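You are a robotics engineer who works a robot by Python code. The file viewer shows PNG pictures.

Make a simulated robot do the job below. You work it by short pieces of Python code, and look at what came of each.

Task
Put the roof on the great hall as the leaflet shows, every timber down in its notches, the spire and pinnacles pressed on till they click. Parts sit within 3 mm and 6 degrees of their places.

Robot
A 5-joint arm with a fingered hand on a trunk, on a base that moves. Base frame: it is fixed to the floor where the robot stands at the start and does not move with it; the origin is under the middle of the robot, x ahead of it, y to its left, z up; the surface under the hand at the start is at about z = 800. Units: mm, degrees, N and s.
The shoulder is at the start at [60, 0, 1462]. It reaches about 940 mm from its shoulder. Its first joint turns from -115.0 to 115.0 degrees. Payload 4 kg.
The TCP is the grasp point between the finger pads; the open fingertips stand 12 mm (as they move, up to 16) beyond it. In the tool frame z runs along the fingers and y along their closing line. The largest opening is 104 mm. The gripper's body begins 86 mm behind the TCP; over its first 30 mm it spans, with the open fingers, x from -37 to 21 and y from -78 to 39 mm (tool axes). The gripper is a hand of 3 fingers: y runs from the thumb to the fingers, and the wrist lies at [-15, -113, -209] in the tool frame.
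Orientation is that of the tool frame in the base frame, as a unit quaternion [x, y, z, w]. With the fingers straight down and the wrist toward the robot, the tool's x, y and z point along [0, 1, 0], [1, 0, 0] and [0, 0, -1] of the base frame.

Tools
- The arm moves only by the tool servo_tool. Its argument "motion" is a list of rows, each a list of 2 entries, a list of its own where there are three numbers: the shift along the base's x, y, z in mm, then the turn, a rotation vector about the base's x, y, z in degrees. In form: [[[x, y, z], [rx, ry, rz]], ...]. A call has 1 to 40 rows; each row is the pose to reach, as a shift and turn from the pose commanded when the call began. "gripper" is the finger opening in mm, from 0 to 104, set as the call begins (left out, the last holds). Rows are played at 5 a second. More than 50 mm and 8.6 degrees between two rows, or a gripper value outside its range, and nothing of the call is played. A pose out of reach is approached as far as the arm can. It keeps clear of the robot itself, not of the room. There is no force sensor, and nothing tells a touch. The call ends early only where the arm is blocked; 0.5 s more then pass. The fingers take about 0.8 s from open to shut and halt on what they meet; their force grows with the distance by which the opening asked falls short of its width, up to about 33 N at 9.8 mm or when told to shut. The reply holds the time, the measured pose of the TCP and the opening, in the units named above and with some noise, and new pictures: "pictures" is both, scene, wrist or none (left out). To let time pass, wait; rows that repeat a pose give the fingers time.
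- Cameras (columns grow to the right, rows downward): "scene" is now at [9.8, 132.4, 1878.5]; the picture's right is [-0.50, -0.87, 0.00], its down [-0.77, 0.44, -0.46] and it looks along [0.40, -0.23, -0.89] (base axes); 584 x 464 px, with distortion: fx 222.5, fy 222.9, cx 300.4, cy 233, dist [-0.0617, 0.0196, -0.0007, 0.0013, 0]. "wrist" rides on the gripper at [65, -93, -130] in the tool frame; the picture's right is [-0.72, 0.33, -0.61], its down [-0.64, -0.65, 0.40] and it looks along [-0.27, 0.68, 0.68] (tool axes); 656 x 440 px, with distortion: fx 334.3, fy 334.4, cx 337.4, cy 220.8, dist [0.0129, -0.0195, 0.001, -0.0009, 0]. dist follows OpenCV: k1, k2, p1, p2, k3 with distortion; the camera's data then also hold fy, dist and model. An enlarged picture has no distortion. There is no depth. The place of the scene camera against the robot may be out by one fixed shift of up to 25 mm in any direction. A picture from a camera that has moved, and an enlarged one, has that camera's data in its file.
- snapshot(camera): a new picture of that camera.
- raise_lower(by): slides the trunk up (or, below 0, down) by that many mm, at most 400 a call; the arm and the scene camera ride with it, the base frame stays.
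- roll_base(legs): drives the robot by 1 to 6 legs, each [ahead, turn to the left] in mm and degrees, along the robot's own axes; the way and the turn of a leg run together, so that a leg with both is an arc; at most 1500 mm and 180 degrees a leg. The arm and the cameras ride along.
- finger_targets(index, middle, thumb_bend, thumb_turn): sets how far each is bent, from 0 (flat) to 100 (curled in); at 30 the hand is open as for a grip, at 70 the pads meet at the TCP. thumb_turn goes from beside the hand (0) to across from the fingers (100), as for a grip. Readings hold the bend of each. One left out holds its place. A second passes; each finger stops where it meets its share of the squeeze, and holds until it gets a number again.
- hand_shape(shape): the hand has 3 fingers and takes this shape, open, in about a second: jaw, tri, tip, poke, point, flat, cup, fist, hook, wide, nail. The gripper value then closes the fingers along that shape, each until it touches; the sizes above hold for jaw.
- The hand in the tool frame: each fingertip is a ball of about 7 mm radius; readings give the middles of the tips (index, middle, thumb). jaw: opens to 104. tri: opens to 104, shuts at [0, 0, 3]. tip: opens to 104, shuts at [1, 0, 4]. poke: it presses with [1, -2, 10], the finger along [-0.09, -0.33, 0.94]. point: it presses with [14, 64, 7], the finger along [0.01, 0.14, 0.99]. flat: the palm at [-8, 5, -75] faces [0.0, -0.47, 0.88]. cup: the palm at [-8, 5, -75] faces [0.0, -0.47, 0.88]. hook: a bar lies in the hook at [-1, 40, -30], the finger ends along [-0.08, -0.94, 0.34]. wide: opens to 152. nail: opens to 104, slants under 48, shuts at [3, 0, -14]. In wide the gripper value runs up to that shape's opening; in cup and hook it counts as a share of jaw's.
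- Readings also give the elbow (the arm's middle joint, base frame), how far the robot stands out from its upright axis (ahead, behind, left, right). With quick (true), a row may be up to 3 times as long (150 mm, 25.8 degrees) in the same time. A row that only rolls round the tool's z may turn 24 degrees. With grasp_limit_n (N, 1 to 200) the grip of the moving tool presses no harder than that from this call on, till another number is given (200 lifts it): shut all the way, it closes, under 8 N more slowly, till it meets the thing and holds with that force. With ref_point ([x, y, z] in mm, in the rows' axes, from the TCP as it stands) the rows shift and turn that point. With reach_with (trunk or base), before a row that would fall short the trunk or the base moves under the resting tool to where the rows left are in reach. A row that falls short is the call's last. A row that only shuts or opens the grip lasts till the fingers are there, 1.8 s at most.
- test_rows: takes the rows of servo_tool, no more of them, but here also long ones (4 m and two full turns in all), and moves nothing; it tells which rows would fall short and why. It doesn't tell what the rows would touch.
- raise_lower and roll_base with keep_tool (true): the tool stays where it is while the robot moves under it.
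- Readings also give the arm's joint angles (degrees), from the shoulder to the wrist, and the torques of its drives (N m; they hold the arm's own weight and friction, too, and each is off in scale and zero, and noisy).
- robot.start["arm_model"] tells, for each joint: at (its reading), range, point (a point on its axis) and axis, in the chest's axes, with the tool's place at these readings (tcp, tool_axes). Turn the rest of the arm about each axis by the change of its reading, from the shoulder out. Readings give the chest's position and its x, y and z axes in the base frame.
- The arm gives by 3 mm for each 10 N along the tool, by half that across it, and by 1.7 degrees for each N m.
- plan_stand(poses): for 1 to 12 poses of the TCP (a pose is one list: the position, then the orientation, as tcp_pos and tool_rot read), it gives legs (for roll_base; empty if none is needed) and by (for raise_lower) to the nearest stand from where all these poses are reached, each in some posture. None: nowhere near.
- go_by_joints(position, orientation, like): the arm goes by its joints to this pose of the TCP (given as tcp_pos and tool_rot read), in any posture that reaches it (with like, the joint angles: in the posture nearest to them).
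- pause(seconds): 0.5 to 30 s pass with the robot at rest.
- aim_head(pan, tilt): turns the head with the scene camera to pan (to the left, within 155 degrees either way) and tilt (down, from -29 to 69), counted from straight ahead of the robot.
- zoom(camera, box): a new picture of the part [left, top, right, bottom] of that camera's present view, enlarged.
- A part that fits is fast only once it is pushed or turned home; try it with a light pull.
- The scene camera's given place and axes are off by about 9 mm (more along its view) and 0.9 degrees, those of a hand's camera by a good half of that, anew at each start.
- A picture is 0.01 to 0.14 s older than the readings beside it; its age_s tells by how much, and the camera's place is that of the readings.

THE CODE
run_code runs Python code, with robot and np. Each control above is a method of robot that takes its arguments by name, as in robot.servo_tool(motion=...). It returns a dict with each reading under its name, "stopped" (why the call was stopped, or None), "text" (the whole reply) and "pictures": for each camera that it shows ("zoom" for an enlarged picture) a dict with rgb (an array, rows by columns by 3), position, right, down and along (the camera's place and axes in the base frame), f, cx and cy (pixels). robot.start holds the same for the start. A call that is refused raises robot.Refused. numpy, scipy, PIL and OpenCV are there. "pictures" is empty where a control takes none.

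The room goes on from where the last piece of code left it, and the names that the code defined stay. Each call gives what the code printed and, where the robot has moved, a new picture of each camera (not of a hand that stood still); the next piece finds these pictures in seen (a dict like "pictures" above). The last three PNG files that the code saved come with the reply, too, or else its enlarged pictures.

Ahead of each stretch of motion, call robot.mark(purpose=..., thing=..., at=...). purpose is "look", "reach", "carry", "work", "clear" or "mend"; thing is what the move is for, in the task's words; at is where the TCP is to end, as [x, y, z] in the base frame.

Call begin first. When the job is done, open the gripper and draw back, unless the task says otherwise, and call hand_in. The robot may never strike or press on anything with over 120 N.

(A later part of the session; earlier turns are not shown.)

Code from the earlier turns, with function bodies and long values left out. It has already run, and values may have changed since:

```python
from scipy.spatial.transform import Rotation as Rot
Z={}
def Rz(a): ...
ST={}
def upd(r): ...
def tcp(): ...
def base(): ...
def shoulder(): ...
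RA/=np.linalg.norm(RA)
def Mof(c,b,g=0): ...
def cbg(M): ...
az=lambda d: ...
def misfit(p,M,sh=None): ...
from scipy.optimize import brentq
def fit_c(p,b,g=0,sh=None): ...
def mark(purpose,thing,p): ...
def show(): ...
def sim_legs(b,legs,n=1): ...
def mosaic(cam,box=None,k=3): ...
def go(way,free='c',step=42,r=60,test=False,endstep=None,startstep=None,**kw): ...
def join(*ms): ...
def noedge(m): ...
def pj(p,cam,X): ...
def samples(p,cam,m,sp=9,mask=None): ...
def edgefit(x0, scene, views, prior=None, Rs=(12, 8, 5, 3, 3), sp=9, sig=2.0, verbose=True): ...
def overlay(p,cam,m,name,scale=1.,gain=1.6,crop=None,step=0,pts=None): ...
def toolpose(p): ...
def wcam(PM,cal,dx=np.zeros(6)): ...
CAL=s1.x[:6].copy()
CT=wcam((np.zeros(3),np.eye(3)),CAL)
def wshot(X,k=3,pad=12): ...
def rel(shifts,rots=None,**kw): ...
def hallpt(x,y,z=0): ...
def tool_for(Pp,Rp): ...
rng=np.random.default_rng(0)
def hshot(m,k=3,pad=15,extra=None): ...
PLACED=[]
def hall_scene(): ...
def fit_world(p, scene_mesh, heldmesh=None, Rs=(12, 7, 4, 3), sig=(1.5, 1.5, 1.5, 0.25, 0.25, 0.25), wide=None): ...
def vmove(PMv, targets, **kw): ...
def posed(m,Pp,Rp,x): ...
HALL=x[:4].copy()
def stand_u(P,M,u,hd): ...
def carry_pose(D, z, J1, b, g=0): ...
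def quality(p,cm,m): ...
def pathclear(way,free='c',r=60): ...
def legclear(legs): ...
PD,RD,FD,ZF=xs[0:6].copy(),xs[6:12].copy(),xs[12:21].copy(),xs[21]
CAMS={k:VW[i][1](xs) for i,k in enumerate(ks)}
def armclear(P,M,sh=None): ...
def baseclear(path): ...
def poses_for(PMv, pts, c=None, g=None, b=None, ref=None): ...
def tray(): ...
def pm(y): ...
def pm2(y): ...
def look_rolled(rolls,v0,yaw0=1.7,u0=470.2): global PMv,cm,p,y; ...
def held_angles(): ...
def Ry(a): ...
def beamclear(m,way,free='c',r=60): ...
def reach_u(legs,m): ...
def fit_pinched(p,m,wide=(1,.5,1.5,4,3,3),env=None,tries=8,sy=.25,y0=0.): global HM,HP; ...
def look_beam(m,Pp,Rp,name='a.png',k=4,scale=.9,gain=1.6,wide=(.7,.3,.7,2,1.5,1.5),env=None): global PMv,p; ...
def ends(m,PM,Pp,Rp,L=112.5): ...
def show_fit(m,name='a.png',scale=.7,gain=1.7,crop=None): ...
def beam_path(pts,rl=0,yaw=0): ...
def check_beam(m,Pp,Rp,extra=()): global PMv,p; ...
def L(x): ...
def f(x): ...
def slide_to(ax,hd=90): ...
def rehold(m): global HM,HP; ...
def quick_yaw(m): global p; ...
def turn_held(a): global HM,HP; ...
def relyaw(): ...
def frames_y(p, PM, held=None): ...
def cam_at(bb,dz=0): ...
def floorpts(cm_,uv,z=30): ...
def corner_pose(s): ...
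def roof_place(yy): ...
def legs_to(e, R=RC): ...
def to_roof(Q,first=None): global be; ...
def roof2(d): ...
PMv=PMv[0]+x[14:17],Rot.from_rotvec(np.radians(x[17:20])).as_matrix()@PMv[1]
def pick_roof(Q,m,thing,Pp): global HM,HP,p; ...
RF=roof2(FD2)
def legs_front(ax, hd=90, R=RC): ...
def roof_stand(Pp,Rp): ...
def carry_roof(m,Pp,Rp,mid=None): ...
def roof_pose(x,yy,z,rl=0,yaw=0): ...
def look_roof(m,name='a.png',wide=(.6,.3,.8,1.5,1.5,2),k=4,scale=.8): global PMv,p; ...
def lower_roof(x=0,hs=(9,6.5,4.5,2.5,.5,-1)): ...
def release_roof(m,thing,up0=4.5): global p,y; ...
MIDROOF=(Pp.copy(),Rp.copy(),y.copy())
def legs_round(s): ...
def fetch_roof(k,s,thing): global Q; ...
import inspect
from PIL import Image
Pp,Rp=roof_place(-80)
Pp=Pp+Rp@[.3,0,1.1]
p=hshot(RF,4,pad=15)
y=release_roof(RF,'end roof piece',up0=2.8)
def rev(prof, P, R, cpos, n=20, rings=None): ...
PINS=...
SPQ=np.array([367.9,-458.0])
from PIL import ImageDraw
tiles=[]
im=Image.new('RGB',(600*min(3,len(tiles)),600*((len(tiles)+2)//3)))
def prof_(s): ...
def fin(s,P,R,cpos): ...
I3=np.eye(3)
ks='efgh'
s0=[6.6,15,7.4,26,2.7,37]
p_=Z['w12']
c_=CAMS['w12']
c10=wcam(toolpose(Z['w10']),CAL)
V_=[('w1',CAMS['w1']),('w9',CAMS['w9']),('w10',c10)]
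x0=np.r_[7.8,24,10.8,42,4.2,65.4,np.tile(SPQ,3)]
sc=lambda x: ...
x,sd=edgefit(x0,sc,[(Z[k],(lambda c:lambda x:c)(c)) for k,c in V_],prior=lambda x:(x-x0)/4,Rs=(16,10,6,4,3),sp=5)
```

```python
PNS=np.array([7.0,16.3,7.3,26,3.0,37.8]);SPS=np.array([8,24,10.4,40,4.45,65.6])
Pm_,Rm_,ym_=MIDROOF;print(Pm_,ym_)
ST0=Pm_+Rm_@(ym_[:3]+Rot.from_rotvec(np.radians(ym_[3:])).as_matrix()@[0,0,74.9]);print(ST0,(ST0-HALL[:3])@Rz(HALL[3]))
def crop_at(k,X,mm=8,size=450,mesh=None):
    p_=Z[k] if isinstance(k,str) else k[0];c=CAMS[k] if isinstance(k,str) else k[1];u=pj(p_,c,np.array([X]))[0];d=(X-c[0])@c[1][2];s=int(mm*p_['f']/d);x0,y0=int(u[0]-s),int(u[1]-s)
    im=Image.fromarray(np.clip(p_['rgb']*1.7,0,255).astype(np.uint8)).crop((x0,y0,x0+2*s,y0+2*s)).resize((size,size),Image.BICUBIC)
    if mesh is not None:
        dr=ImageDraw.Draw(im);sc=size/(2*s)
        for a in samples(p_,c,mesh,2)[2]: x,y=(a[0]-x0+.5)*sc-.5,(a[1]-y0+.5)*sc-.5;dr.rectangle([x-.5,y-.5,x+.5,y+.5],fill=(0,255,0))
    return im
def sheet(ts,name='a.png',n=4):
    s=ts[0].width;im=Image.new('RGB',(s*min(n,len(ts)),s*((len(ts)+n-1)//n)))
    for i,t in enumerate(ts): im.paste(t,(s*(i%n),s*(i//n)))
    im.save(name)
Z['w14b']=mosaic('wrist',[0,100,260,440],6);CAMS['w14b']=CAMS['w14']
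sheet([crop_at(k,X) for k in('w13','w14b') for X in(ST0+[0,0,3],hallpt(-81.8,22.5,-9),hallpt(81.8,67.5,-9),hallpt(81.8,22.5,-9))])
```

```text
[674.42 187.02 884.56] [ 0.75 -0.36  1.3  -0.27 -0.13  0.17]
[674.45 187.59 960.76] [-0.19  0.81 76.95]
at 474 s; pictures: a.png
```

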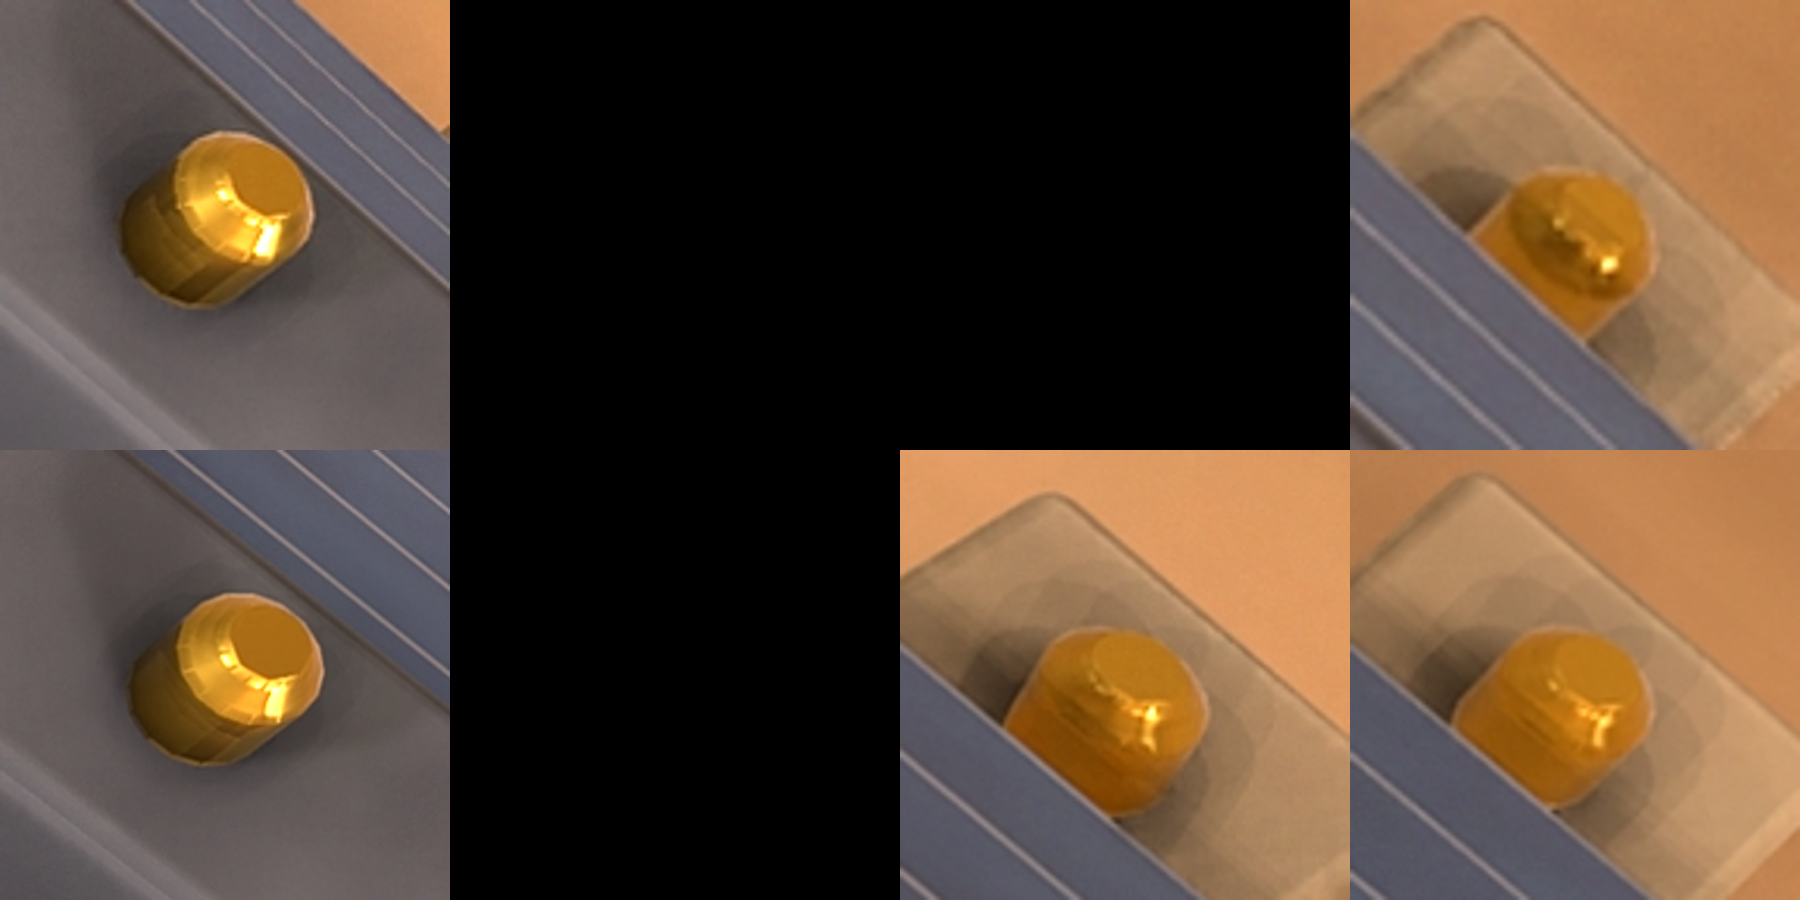

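```python
def stud(P,cpos,s=None): s=SDS if s is None else s;return rev([(0,s[0]),(s[1],s[0]),(s[2],s[3])],np.array(P,float),I3,cpos,n=14)
ts=[]
for X in(ST0,hallpt(-81.8,-22.5,-11.9),hallpt(81.8,67.5,-11.9)):
    ks=['w13','w14b'] if X[1]<250 else ['w14b'];x0=np.r_[2.5,3.8,5,1.4,np.zeros(2*len(ks))]
    sc=lambda x:[stud(X+[*x[4+2*i:6+2*i],0],CAMS[k][0],x[:4]) for i,k in enumerate(ks)]
    x,sd=edgefit(x0,sc,[(Z[k],(lambda c:lambda x:c)(CAMS[k])) for k in ks],prior=lambda x:(x-x0)/1.5,Rs=(10,6,4,3),sp=3);print(x.round(2),sd.round(2))
    ts+=[crop_at(k,X+[0,0,3],mesh=m) for k,m in zip(ks,sc(x))]
sheet(ts)
```

```text
fit: [(33, 33, 0.27), (74, 74, 0.18)]
[ 2.54  4.1   5.29  1.62  0.67  0.29  0.53 -0.11] [0.02 0.12 0.15 0.05 0.1  0.05 0.07 0.03]
fit: [(46, 46, 0.59), (90, 102, 0.38)]
[ 2.44  0.29  5.72  1.38  0.43 -0.1   0.42 -0.22] [0.02 0.31 0.41 0.04 0.06 0.06 0.03 0.04]
fit: [(29, 32, 0.36)]
[ 2.35  5.28  5.    1.4  -0.72 -0.38] [0.06 0.37 1.5  1.5  0.21 0.08]
at 474 s; pictures: a.png
```

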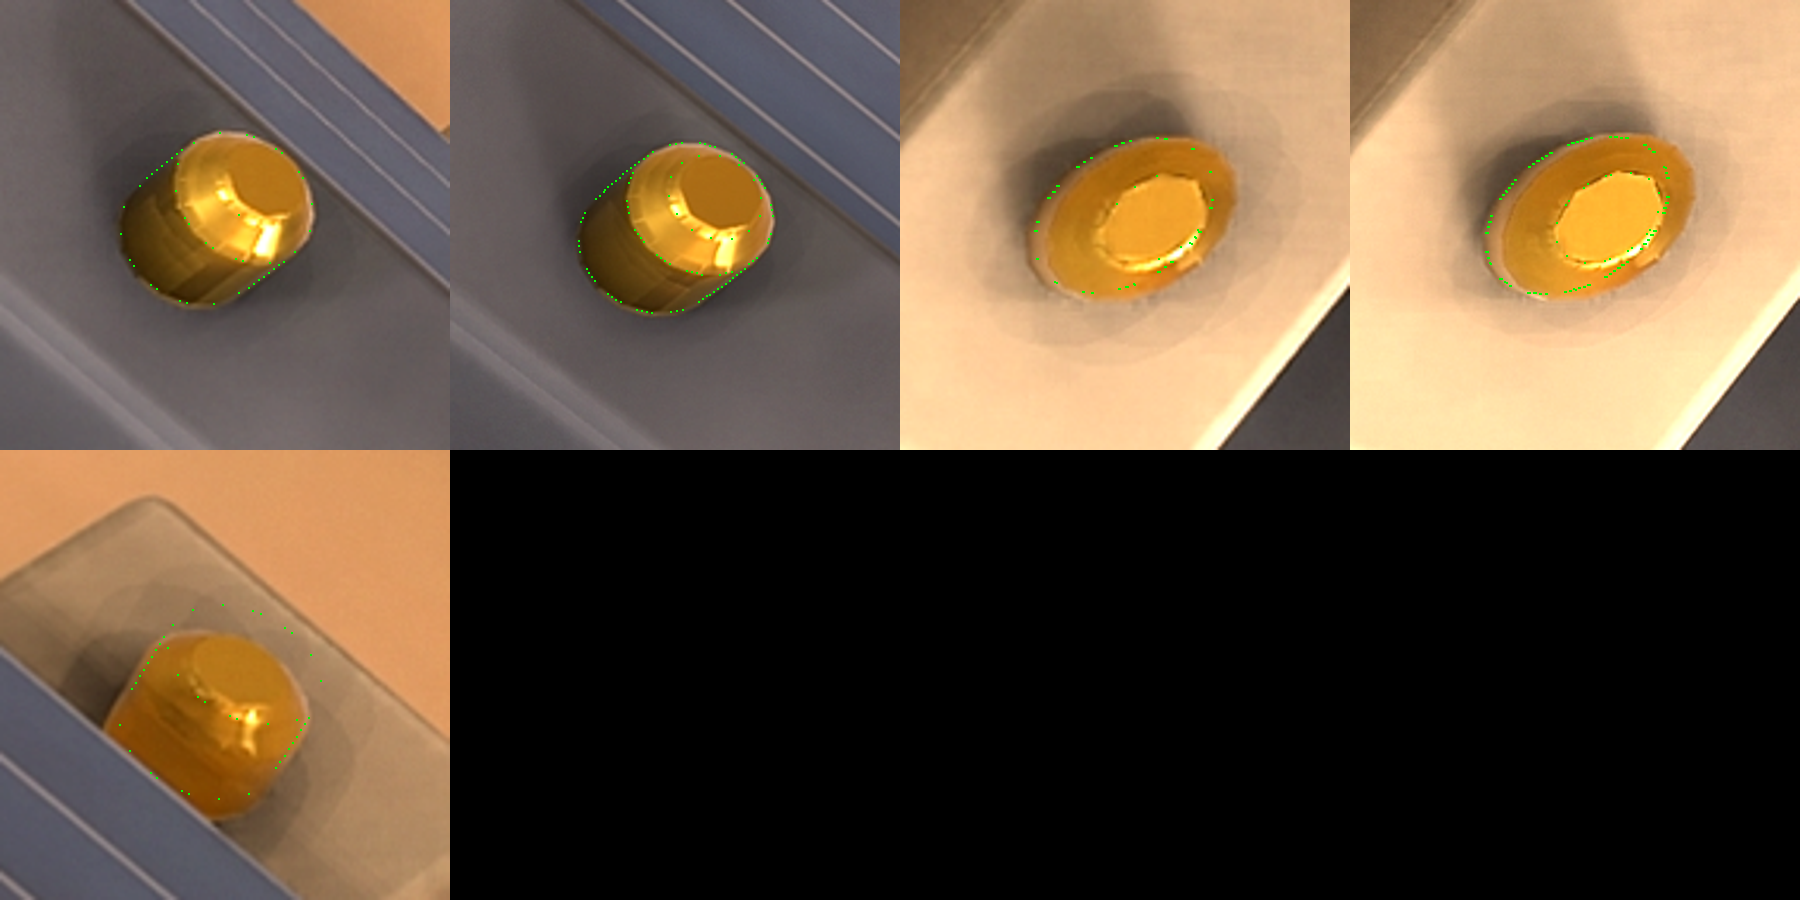

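```python
SDS=[2.5,3.85,5.05,1.35];SPST=ST0+[.55,.1,0]
SPQ=np.array([367.3,-458.6,ZF])
def front_stand(P,A,u=-58,g=2.):
    M0=Mof(0,0,g);M=Rz(A-az(M0@RA))@M0;ax,D=stand_u(P,M,u,90);return ax,D,M
ax,D,M_=front_stand(SPQ+[0,0,17],-14);legs=slide_to(ax,90) if len(inspect.signature(slide_to).parameters)>1 else None
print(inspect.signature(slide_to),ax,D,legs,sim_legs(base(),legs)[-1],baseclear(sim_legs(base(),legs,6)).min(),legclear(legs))
```

```text
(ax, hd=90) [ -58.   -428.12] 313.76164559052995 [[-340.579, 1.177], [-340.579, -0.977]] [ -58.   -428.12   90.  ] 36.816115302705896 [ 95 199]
at 474 s; pictures: none, as the robot has not moved
```

```python
mark('reach','spire',SPQ+[0,0,17])
r=upd(robot.roll_base(legs=legs));show()
if not r['stopped']:
    r=upd(robot.hand_shape(shape='tri'));print(ST['fingertips'],ST['shape'])
    Pa=SPQ+[0,0,72];c_=fit_c(Pa,0,2);way=[[Pa[0]+25,Pa[1]-6,955,c_,0,2],[*Pa,c_,0,2]];cl=pathclear(way,r=50);print(c_,cl)
    if min(cl)>25: r=go(way,r=50,step=46,endstep=9,gripper=32);print(ST['fingertips'],ST['joint torques'])
```

```text
t 478.4 tcp [ 676.65 -573.43 1006.8 ] cbg [-5.6  -8.38  3.3 ] misfit -0.06 gap 18.9 base [ -57.55 -431.99   90.2 ] sh [ -59.92 -372.63 1210.16] J [105.8, 59.4, 0.0, 60.1, 0.0, 19.4, -12.8]
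[[7.0, 57.5, 3.2], [-8.8, 51.3, 3.6], [0.6, -58.7, 1.3]] tri
-13.300516629712215 [453 209]
t 482.1 tcp [ 367.41 -458.18  878.1 ] cbg [-13.32   0.11   2.06] misfit 0.11 gap 31.5 base [ -57.51 -431.77   90.1 ] sh [ -59.88 -373.14 1210.21] J [103.3, 42.6, 0.0, 134.4, 0.0, -36.1, 0.1]
[[7.8, 22.7, 3.8], [-9.9, 23.2, 3.5], [-0.2, -24.1, 3.2]] [1.24, -12.44, -0.14, -2.03, -0.01, -0.39, -0.21]
at 482 s; pictures: scene, wrist
```

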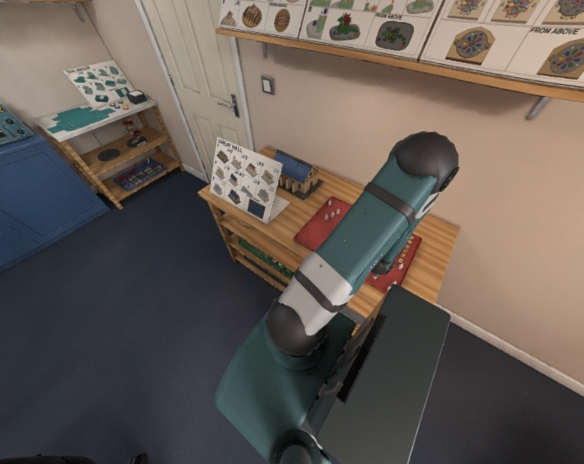

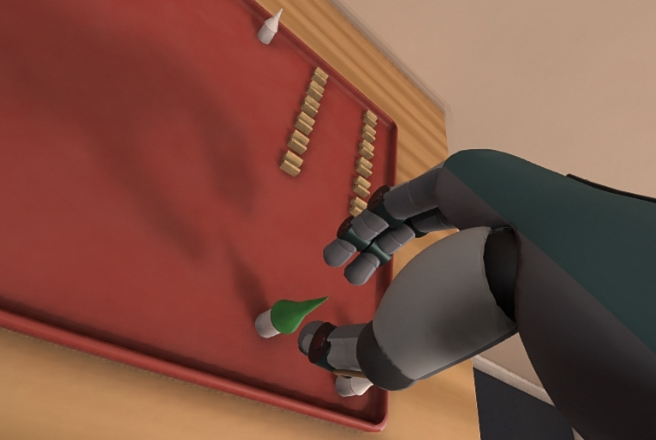

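```python
def hull(s,P,R=I3): return np.array([[a*s[2],b*s[2],z] for a in(-1,1) for b in(-1,1) for z in(0,s[1])]+[[0,0,s[5]]])@R.T+P
def see_round(s,Q,name='a.png',z0=.9,wide=3.):
    # where the standing part is, in the frame of the tool's present reading
    global p,PMv
    p=wshot(hull(s,Q),6,pad=16);PMv=toolpose(p);cm=wcam(PMv,CAL);sc=lambda x:fin(s,Q+x,I3,cm[0]);best=None
    for k in range(12):
        x0=np.r_[rng.normal(size=2)*wide*(k>0),z0];x,sd=edgefit(x0,sc,[(p,lambda x:cm)],prior=lambda x:(x-[0,0,z0])/[5,5,.7],Rs=(30,20,12,7,4,3),sp=5,verbose=False);q=quality(p,cm,sc(x))
        if best is None or q>best[0]: best=(q,x,sd)
        if q>.8: break
    q,x,sd=best;Qn=Q+x;print('q %.2f'%q,'part',Qn,'sd',sd,'tips from part',((np.array(ST['fingertips'])-(Qn-PMv[0])@PMv[1])).round(1).tolist())
    overlay(p,cm,sc(x),name,min(2,900/max(p['rgb'].shape[:2])),gain=1.7);return Qn
Qs=see_round(SPS,SPQ)
```

```text
q 0.85 part [ 367.86 -458.58  804.13] sd [0.11 0.13 0.27] tips from part [[7.9, 24.5, -69.8], [-9.8, 25.0, -70.1], [-0.1, -22.3, -70.4]]
at 482 s; pictures: a.png
```

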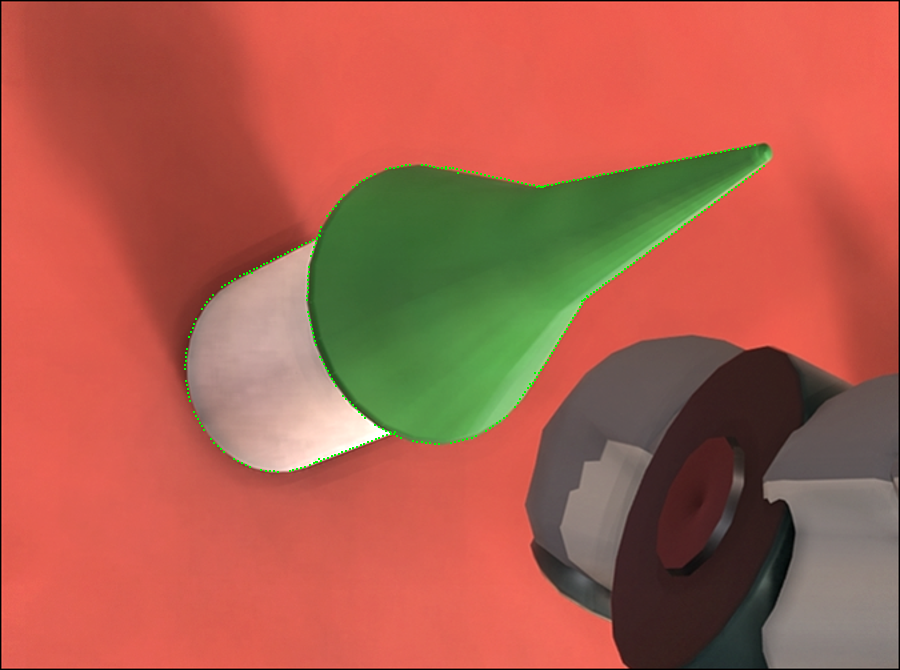

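```python
GR=np.array([-1.4,1.0,3.5])
T9=poses_for(PMv,[Qs+[0,0,h] for h in (58,42,27,17,12.6,11.8)],b=0,g=0,ref=GR);r=vmove(PMv,T9);print(ST['joint torques'])
PMg=T9[-1];HP=PMg[1].T@(Qs-PMg[0]);HM=PMg[1].T.copy()
mark('carry','spire',SPST+[0,0,15])
r=rel([[0,0,0]]*4+[[0,0,h] for h in (2,8,20,36)],gripper=0,grasp_limit_n=10);print(ST['fingertips'],ST['joint torques'])
def see_held(s,name='a.png',sig=(1.,1.,.8,3,3),p_=None,extra=None,tries=10,hg=12):
    global HP,HM,p
    p=p_ if p_ is not None else hshot((hull(s,np.zeros(3)),),6,pad=18,extra=extra)
    c=np.array([0,0,hg]);best=None
    def pose(x): R=HM@Rot.from_rotvec(np.radians([x[3],x[4],0])).as_matrix();return HP+HM@(c+x[:3])-R@c,R
    sc=lambda x:fin(s,*pose(x),CT[0]);sig=np.array(sig)
    for k in range(tries):
        x0=rng.normal(size=5)*sig*(k>0);x,sd=edgefit(x0,sc,[(p,lambda x:CT)],prior=lambda x:x/sig,Rs=(24,14,8,5,3) if k!=1 else (6,4,3),sp=5,verbose=False);q=quality(p,CT,sc(x))
        if best is None or q>best[0]: best=(q,x,sd)
        if q>.8: break
    q,x,sd=best;m=sc(x);HP,HM=pose(x);ax=tcp()[1]@HM[:,2]
    print('held q %.2f change'%q,x,'sd',sd,'HP',HP,'lean u,v',np.degrees(ax[:2]).round(1),'tips',((np.array(ST['fingertips'])-HP)@HM).round(1).tolist())
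    if name: overlay(p,CT,m,name,min(2,900/max(p['rgb'].shape[:2])),gain=1.7)
see_held(SPS)
```

```text
t 483.5 tcp [ 367.22 -456.78  819.4 ] cbg [-13.16   0.06  -0.1 ] misfit -0.01 gap 31.5 base [ -57.51 -431.77   90.1 ] sh [ -59.88 -373.14 1210.2 ] J [103.1, 53.1, 0.0, 128.5, 0.0, -38.6, 0.1]
[1.39, -13.12, -0.09, -1.23, -0.01, -0.48, -0.21]
t 486.4 tcp [ 366.26 -457.04  856.  ] cbg [-13.16  -0.04  -0.16] misfit -0.12 gap 6.5 base [ -57.51 -431.77   90.1 ] sh [ -59.88 -373.14 1210.21] J [103.2, 46.4, 0.0, 131.7, 0.0, -35.1, 0.1]
[[8.9, 6.5, 3.2], [-8.6, 9.7, 4.1], [0.8, -13.8, 2.9]] [1.39, -12.43, -0.18, -1.86, -0.04, -0.37, -0.19]
held q 0.57 change [-1.94 -0.46  0.32 -2.19  1.15] sd [0.17 0.21 0.34 0.2  0.2 ] HP [-2.79 -0.91 14.97] lean u,v [1.3 2.2] tips [[9.6, 9.2, 12.3], [8.8, -8.5, 10.7], [-12.0, 6.0, 12.1]]
at 486 s; pictures: scene, wrist, a.png
```

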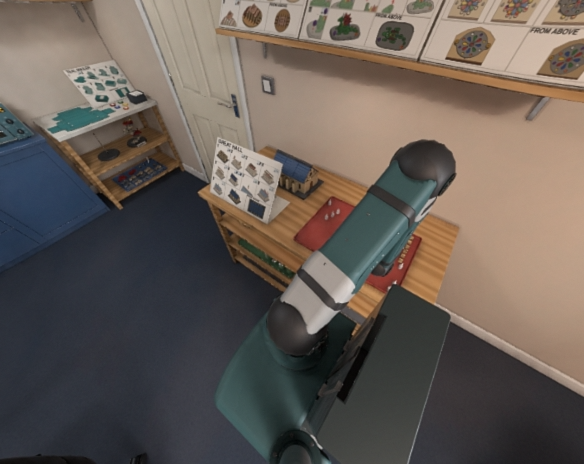

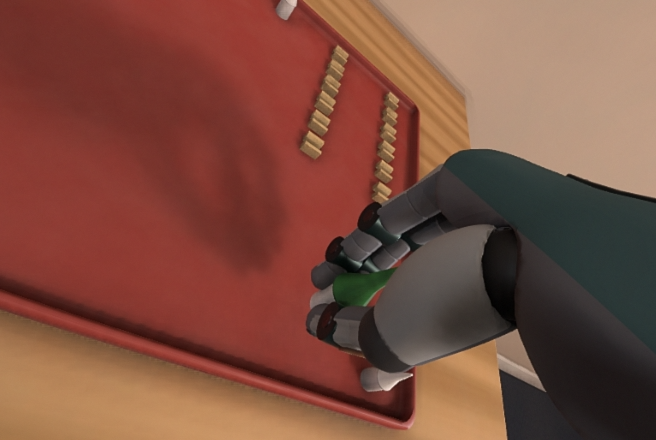

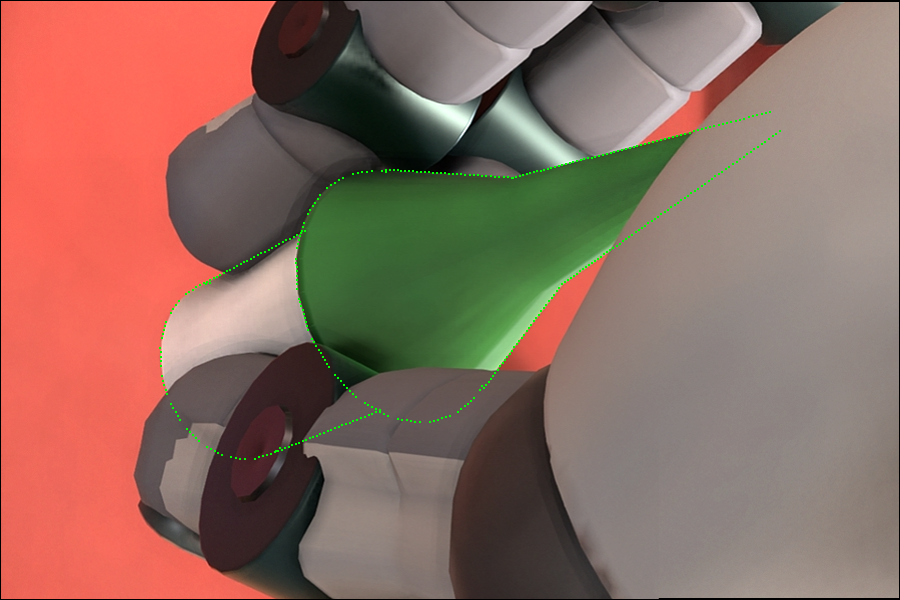

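```python
def upright(X,A=None,sh=None,m0=0.,lean=(0,0)):
    # tool pose that stands the held round part upright with its foot at X; the turn about the part's axis follows from the arm's plane
    Rl=Rot.from_rotvec(np.radians([-lean[1],lean[0],0])).as_matrix()
    def f(a): return tool_for(np.array(X,float),Rl@Rz(a))
    if A is not None: return f(A-az(f(0)[1]@RA))
    a0=az(np.array(X)-(shoulder() if sh is None else sh))-az(f(0)[1]@RA)
    return f(brentq(lambda a:misfit(*f(a),sh)-m0,a0-40,a0+40))
Pt,Mt_=upright(SPST,A=-14);ax,D=stand_u(Pt,Mt_,-56,90);c_,b_,g_=cbg(Mt_);print(Pt,cbg(Mt_),ax,D)
Pc,Mc=carry_pose(D-10,1035,104,b_,g_);P=tcp()[0]
way=[[P[0]+30,P[1]-7,950,*cbg(Mc)],[*Pc,*cbg(Mc)]];cl=pathclear(way,r=110);print(Pc,cl)
if min(cl)>25 and go(way,r=110,step=44) is not None:
    legs=slide_to(ax,90);print(legs,baseclear(sim_legs(base(),legs,6)).min(),legclear(legs))
    if min(legclear(legs))>25: r=upd(robot.roll_base(legs=legs));show();see_held(SPS)
```

```text
[676.36 189.53 975.83] [-17.13   2.39   0.63] [-56.   294.12] 633.4642477680807
[ 663.06 -534.06 1035.  ] [452 172]
t 488.9 tcp [ 662.98 -533.84 1034.5 ] cbg [-17.03   2.49   0.71] misfit 0.12 gap 7.4 base [ -57.51 -431.77   90.1 ] sh [ -59.88 -373.14 1210.2 ] J [103.9, 53.7, 0.0, 65.5, 0.0, 23.2, 3.9]
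[[362.949, -0.388], [362.949, 0.288]] 34.94807433669405 [112 171]
t 493.4 tcp [ 664.76  193.9  1035.  ] cbg [-16.72   2.33   0.76] misfit -0.20 gap 8.0 base [-63.13 290.5   89.9 ] sh [ -60.92  350.36 1210.88] J [103.9, 53.6, 0.0, 65.6, 0.0, 23.0, 3.9]
held q 0.53 change [ 0.06 -0.04  0.44  1.94  0.58] sd [0.18 0.2  0.35 0.18 0.19] HP [-2.42 -1.05 14.53] lean u,v [ 0.3 -1.9] tips [[8.8, 8.6, 11.6], [8.6, -8.2, 10.9], [-12.9, 5.3, 11.4]]
at 493 s; pictures: scene, wrist, a.png
```

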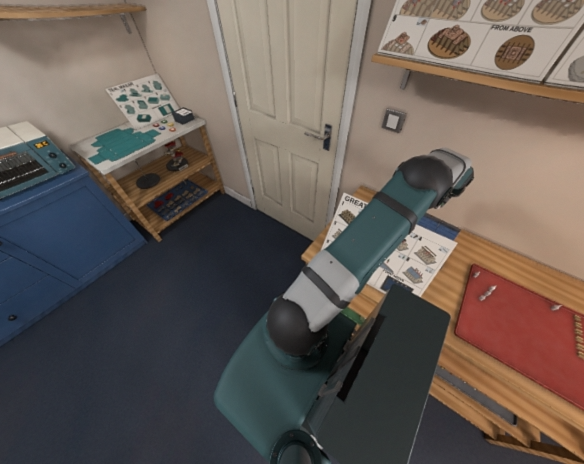

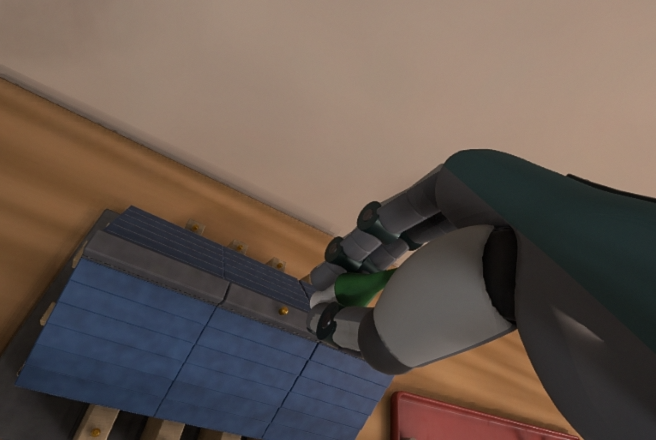

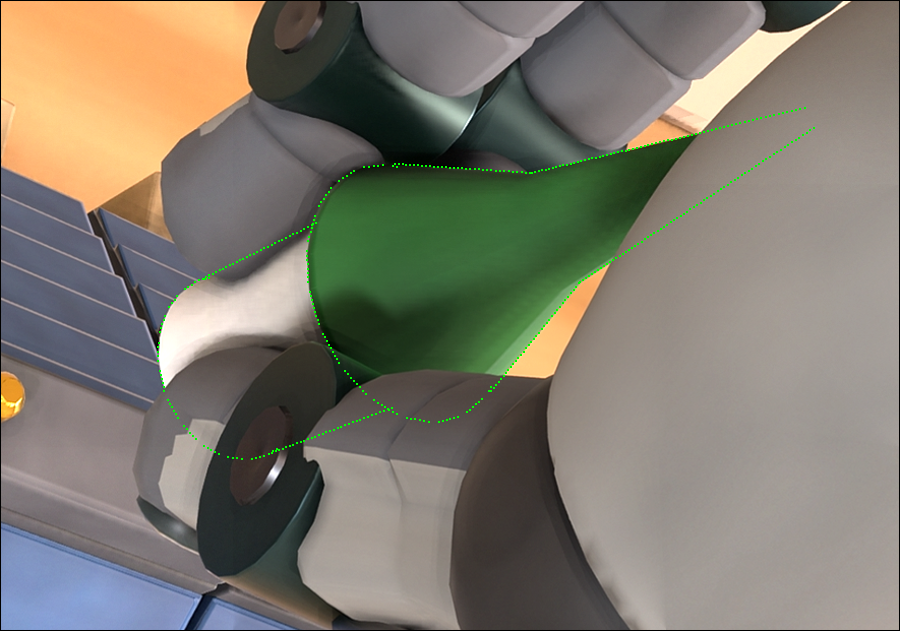

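```python
STANDING=[]
def standing(cpos): return [fin(s,P,R,cpos) for s,P,R in STANDING]
def see_stud(S,s,mm=45,name='b.png',k=5,refine=True):
    # tool pose from the hall's edges, then the stud's own place
    global p,PMv
    X=np.array([S+[a,b_,0] for a in(-mm,mm) for b_ in(-mm,mm)]);p=hshot((hull(s,np.zeros(3)),),k,pad=10,extra=X);cp=wcam(toolpose(p),CAL)[0]
    hm=fin(s,np.zeros(3),I3,(CT[0]-HP)@HM);PMv=fit_world(p,join(hall_scene(),*standing(cp)),hm,Rs=(18,12,7,4,3),sig=(2,2,1.2,.2,.2,.25));cm=wcam(PMv,CAL)
    hw=((hm[0]@HM.T+HP)@PMv[1].T+PMv[0],hm[1],hm[2]);Sn=S.copy()
    if refine:
        sc=lambda x:join(stud(S+[*x,0],cm[0]),noedge(hw),noedge(hall_scene()))
        x,sd=edgefit(np.zeros(2),sc,[(p,lambda x:cm)],prior=lambda x:x/.8,Rs=(8,5,3),sp=3);Sn=S+[*x,0];print('stud',x,sd)
    foot=PMv[0]+PMv[1]@HP;print('foot - stud',(foot-Sn).round(2),'lean',np.degrees((PMv[1]@HM[:,2])[:2]).round(1))
    overlay(p,cm,join(hall_scene(),*standing(cp),stud(Sn,cm[0]),hw),name,min(1.5,1200/max(p['rgb'].shape[:2])),gain=1.7);return Sn
def place_rows(S,hs,lean=(0,0)):
    m0=misfit(*PMv)-misfit(*tcp());return [upright(S+[0,0,h],m0=m0,lean=lean) for h in hs]
Sn=see_stud(SPST,SPS,k=4)
T_=place_rows(Sn,(50,33,20,14,13));print(cbg(T_[-1][1]),T_[-1][0],armclear(*T_[-1]))
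T_[0]=((T_[0][0]*.65+.35*np.r_[PMv[0][:2],T_[0][0][2]]),T_[0][1])
r=vmove(PMv,T_);see_held(SPS);Sn=see_stud(SPST,SPS)
```

```text
fit: [(921, 963, 0.98)]
tool corr [-0.28 -0.41 -1.53 -0.17  0.37  0.24] sd [0.07 0.12 0.15 0.05 0.04 0.03]
fit: [(2, 2, 0.38)]
stud [0.27 0.24] [0.56 0.62]
foot - stud [-11.69   3.77  57.16] lean [ 0.7 -1.7]
[-14.35   0.64   1.63] [676.45 189.96 988.34] [94, 209]
t 494.7 tcp [675.5  189.61 990.8 ] cbg [-14.87   0.96   2.01] misfit -0.07 gap 8.0 base [-63.1 290.4  89.9] sh [ -59.81  350.88 1210.5 ] J [103.8, 59.5, 0.0, 62.5, 0.0, 19.1, 1.5]
held q 0.51 change [-0.02  0.02  0.03  0.01 -0.  ] sd [0.18 0.21 0.35 0.19 0.21] HP [-2.4  -1.08 14.5 ] lean u,v [-0.4 -0.2] tips [[8.8, 8.6, 11.6], [8.6, -8.2, 10.8], [-12.9, 5.2, 11.3]]
fit: [(1150, 1176, 0.58)]
tool corr [ 0.78  0.41 -2.01  0.11  0.16  0.16] sd [0.03 0.05 0.06 0.04 0.02 0.02]
fit: [(11, 11, 0.37)]
stud [-0.12  0.21] [0.15 0.12]
foot - stud [ 0.09  0.14 12.65] lean [-0.1 -0.3]
at 495 s; pictures: scene, wrist, a.png, b.png
```

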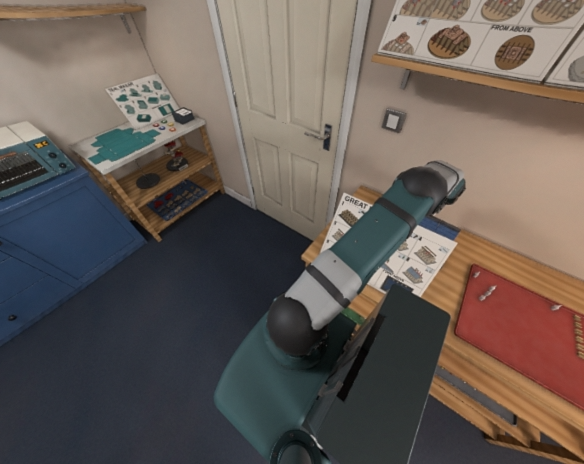

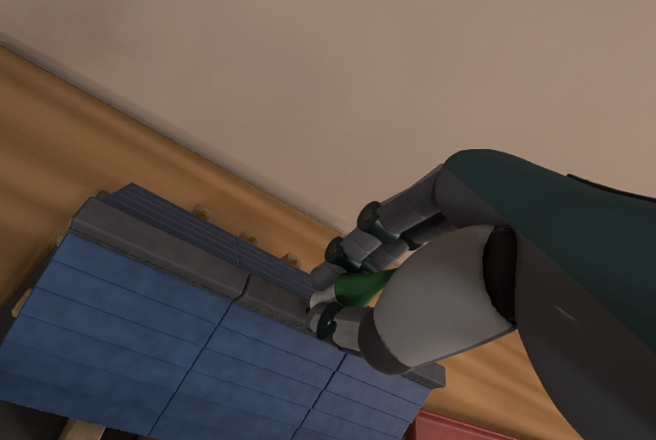

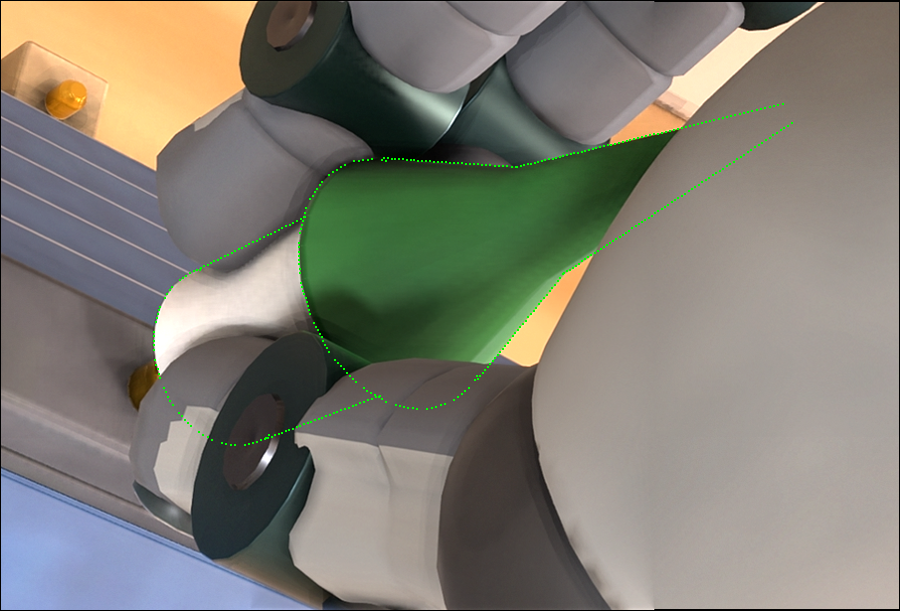

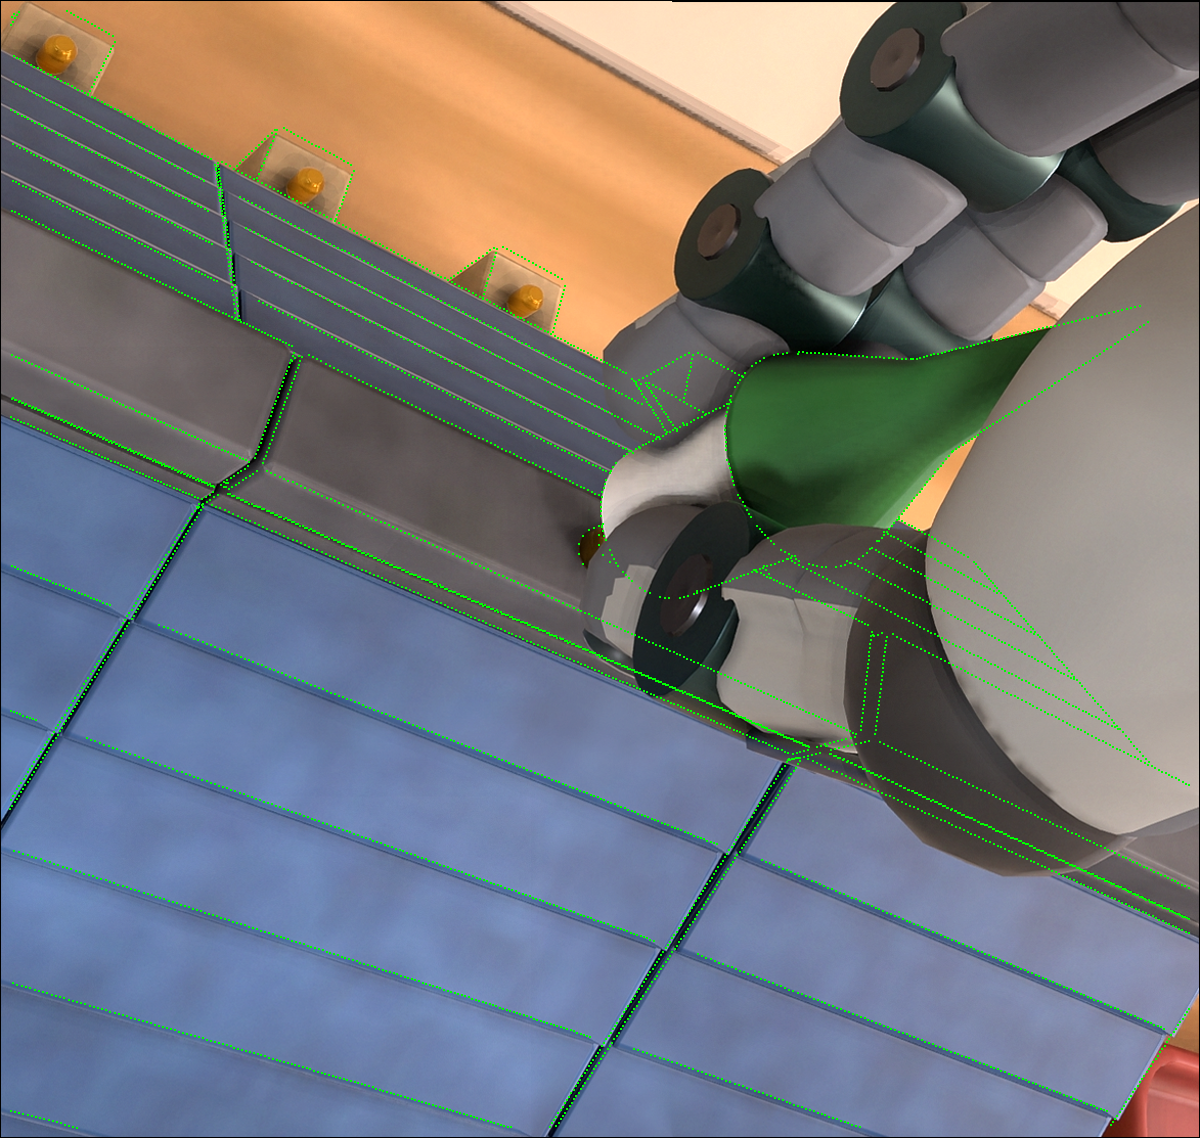

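```python
print(ST['joint torques'])
mark('work','spire',tcp()[0]-[0,0,17])
r=vmove(PMv,place_rows(Sn,(9,6.5,4.5,3,1.5,0)));print(ST['joint torques'],ST['fingertips'])
see_held(SPS);_=see_stud(Sn,SPS,refine=False)
```

```text
[1.31, -19.07, -0.07, -7.02, -0.02, -0.53, -0.2]
t 496.2 tcp [675.68 190.81 976.9 ] cbg [-14.35   0.64   2.09] misfit -0.07 gap 8.0 base [-63.1 290.4  89.9] sh [ -59.71  350.91 1210.5 ] J [103.8, 60.6, 0.0, 62.6, 0.0, 17.6, 0.9]
[1.45, -18.71, -0.22, -7.27, -0.02, -0.52, -0.2] [[8.1, 5.9, 3.2], [-8.3, 9.5, 3.9], [-0.1, -14.5, 2.8]]
held q 0.50 change [-0.   -0.01 -0.01  0.02  0.02] sd [0.18 0.22 0.36 0.19 0.21] HP [-2.41 -1.09 14.5 ] lean u,v [-0.4  0.1] tips [[8.8, 8.6, 11.6], [8.6, -8.2, 10.8], [-12.9, 5.2, 11.3]]
fit: [(1033, 1062, 0.55)]
tool corr [ 0.75 -0.47 -0.89  0.06  0.11  0.12] sd [0.03 0.05 0.06 0.04 0.02 0.02]
foot - stud [ 0.49 -0.34  0.46] lean [-0.3  0.1]
at 496 s; pictures: scene, wrist, a.png, b.png
```

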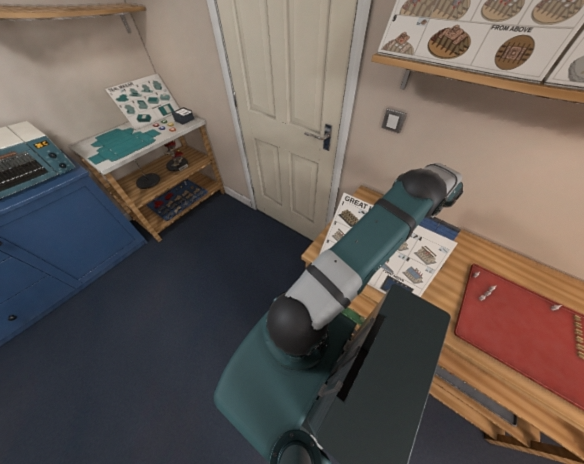

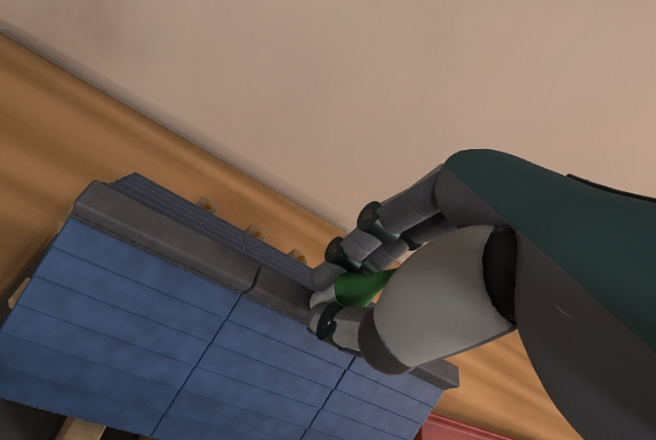

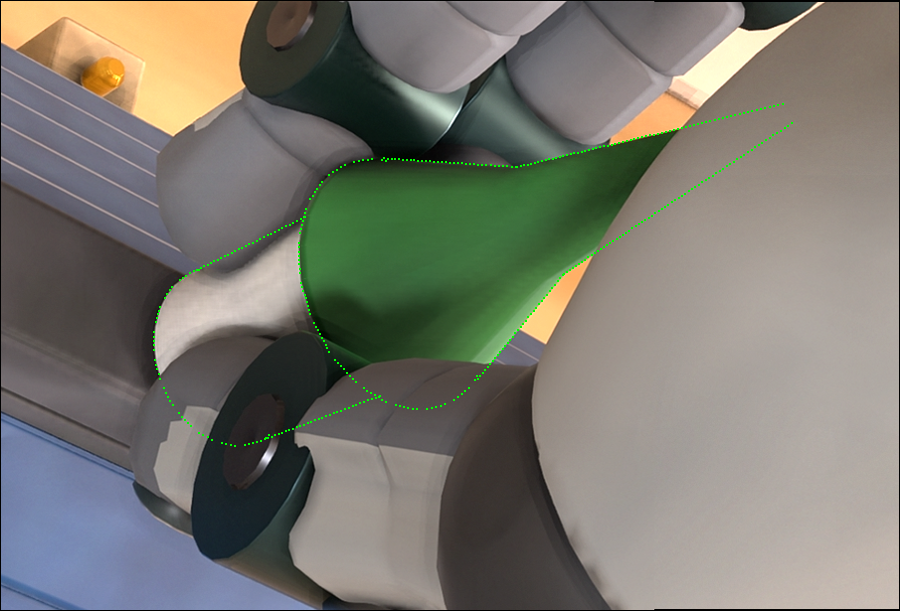

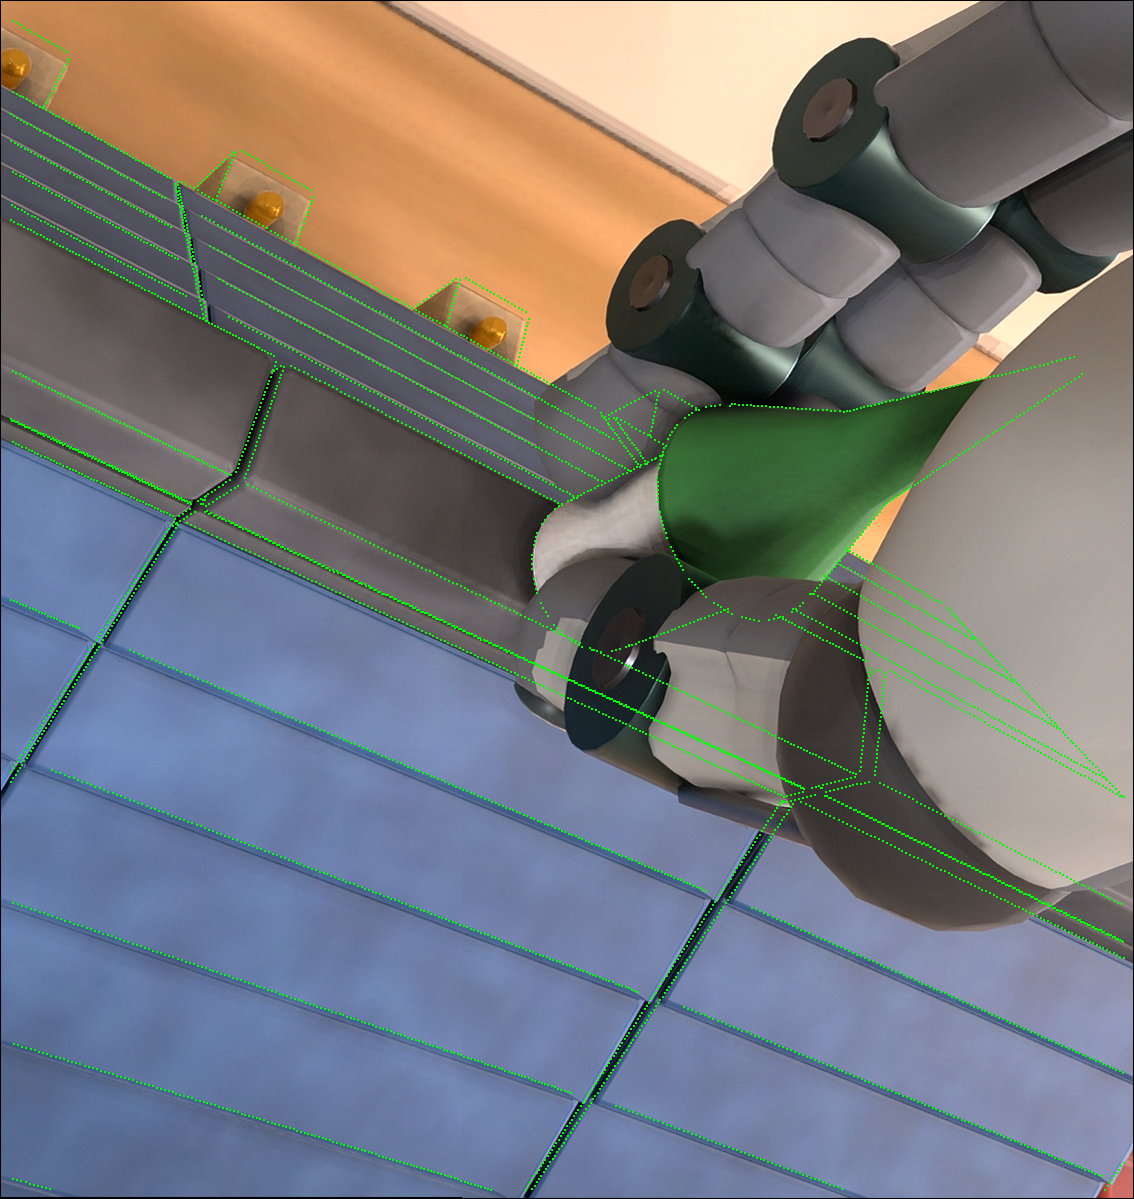

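```python
def tq(): return np.array(ST['joint torques'])[[1,3,5]]
t0=tq();LOG=[]
def footh(S,s):
    import io,contextlib
    with contextlib.redirect_stdout(io.StringIO()): see_held(s,None,tries=2);see_stud(S,s,refine=False)
    return (PMv[0]+PMv[1]@HP-S).round(2)
dz=0
for d in (2,2):
    r=rel([[0,0,-d/2],[0,0,-d]]);dz+=d;print(dz,(tq()-t0).round(2),footh(Sn,SPS),HP.round(2),np.degrees((PMv[1]@HM[:,2])[:2]).round(1))
print(r['text'])
```

```text
t 496.9 tcp [675.38 189.27 976.4 ] cbg [-14.35   0.58   2.19] misfit -0.02 gap 8.1 base [-63.1 290.4  89.9] sh [ -59.93  350.95 1210.6 ] J [103.8, 60.7, 0.0, 62.6, 0.0, 17.4, 0.9]
2 [1.04 0.79 0.28] [ 0.2  -0.43 -0.12] [-2.51 -1.07 14.33] [-0.1  0.4]
t 497.7 tcp [675.01 189.48 975.  ] cbg [-14.35   0.58   2.19] misfit -0.03 gap 8.2 base [-63.1 290.4  89.9] sh [ -60.05  351.02 1210.6 ] J [103.8, 60.7, 0.0, 62.8, 0.0, 17.2, 0.9]
4 [2.23 2.46 0.51] [ 0.48 -0.78 -1.17] [-2.48 -0.91 14.09] [0.2 0.1]
t: 497.7
tcp_pos: [701.1, 2.2, 975.0]
tool_rot: [0.865, 0.501, 0.014, 0.014]
finger_gap: 8.2
shape: tri
bend: [70.0, 68.0, 65.0, 100.0]
fingertips: [[8.7, 6.1, 2.5], [-8.3, 9.5, 3.9], [0.7, -12.6, 2.0]]
joint angles: [103.8, 60.7, 0.0, 62.8, 0.0, 17.2, 0.9]
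joint torques: [1.49, -16.48, -0.13, -4.81, -0.03, -0.01, -0.24]
elbow: [309.1, 202.0, 1344.5]
joints allow a turn about the tool's z of: [0.0, 0.0]
trunk travel left (down, up): [-724.0, 266.0]
robot x, y, heading: [16.8, 296.7, 74.4]
stands out: [286.0, 286.0, 326.0, 782.0]
chest position: [20.2, 296.4, 1210.6]
chest axes: [[0.2623, 0.965, 0.0], [-0.965, 0.2623, -0.0001], [-0.0001, 0.0001, 1.0]]
head pan, tilt: [-54.9, 52.1]
at 498 s; pictures: scene, wrist, b.png
```

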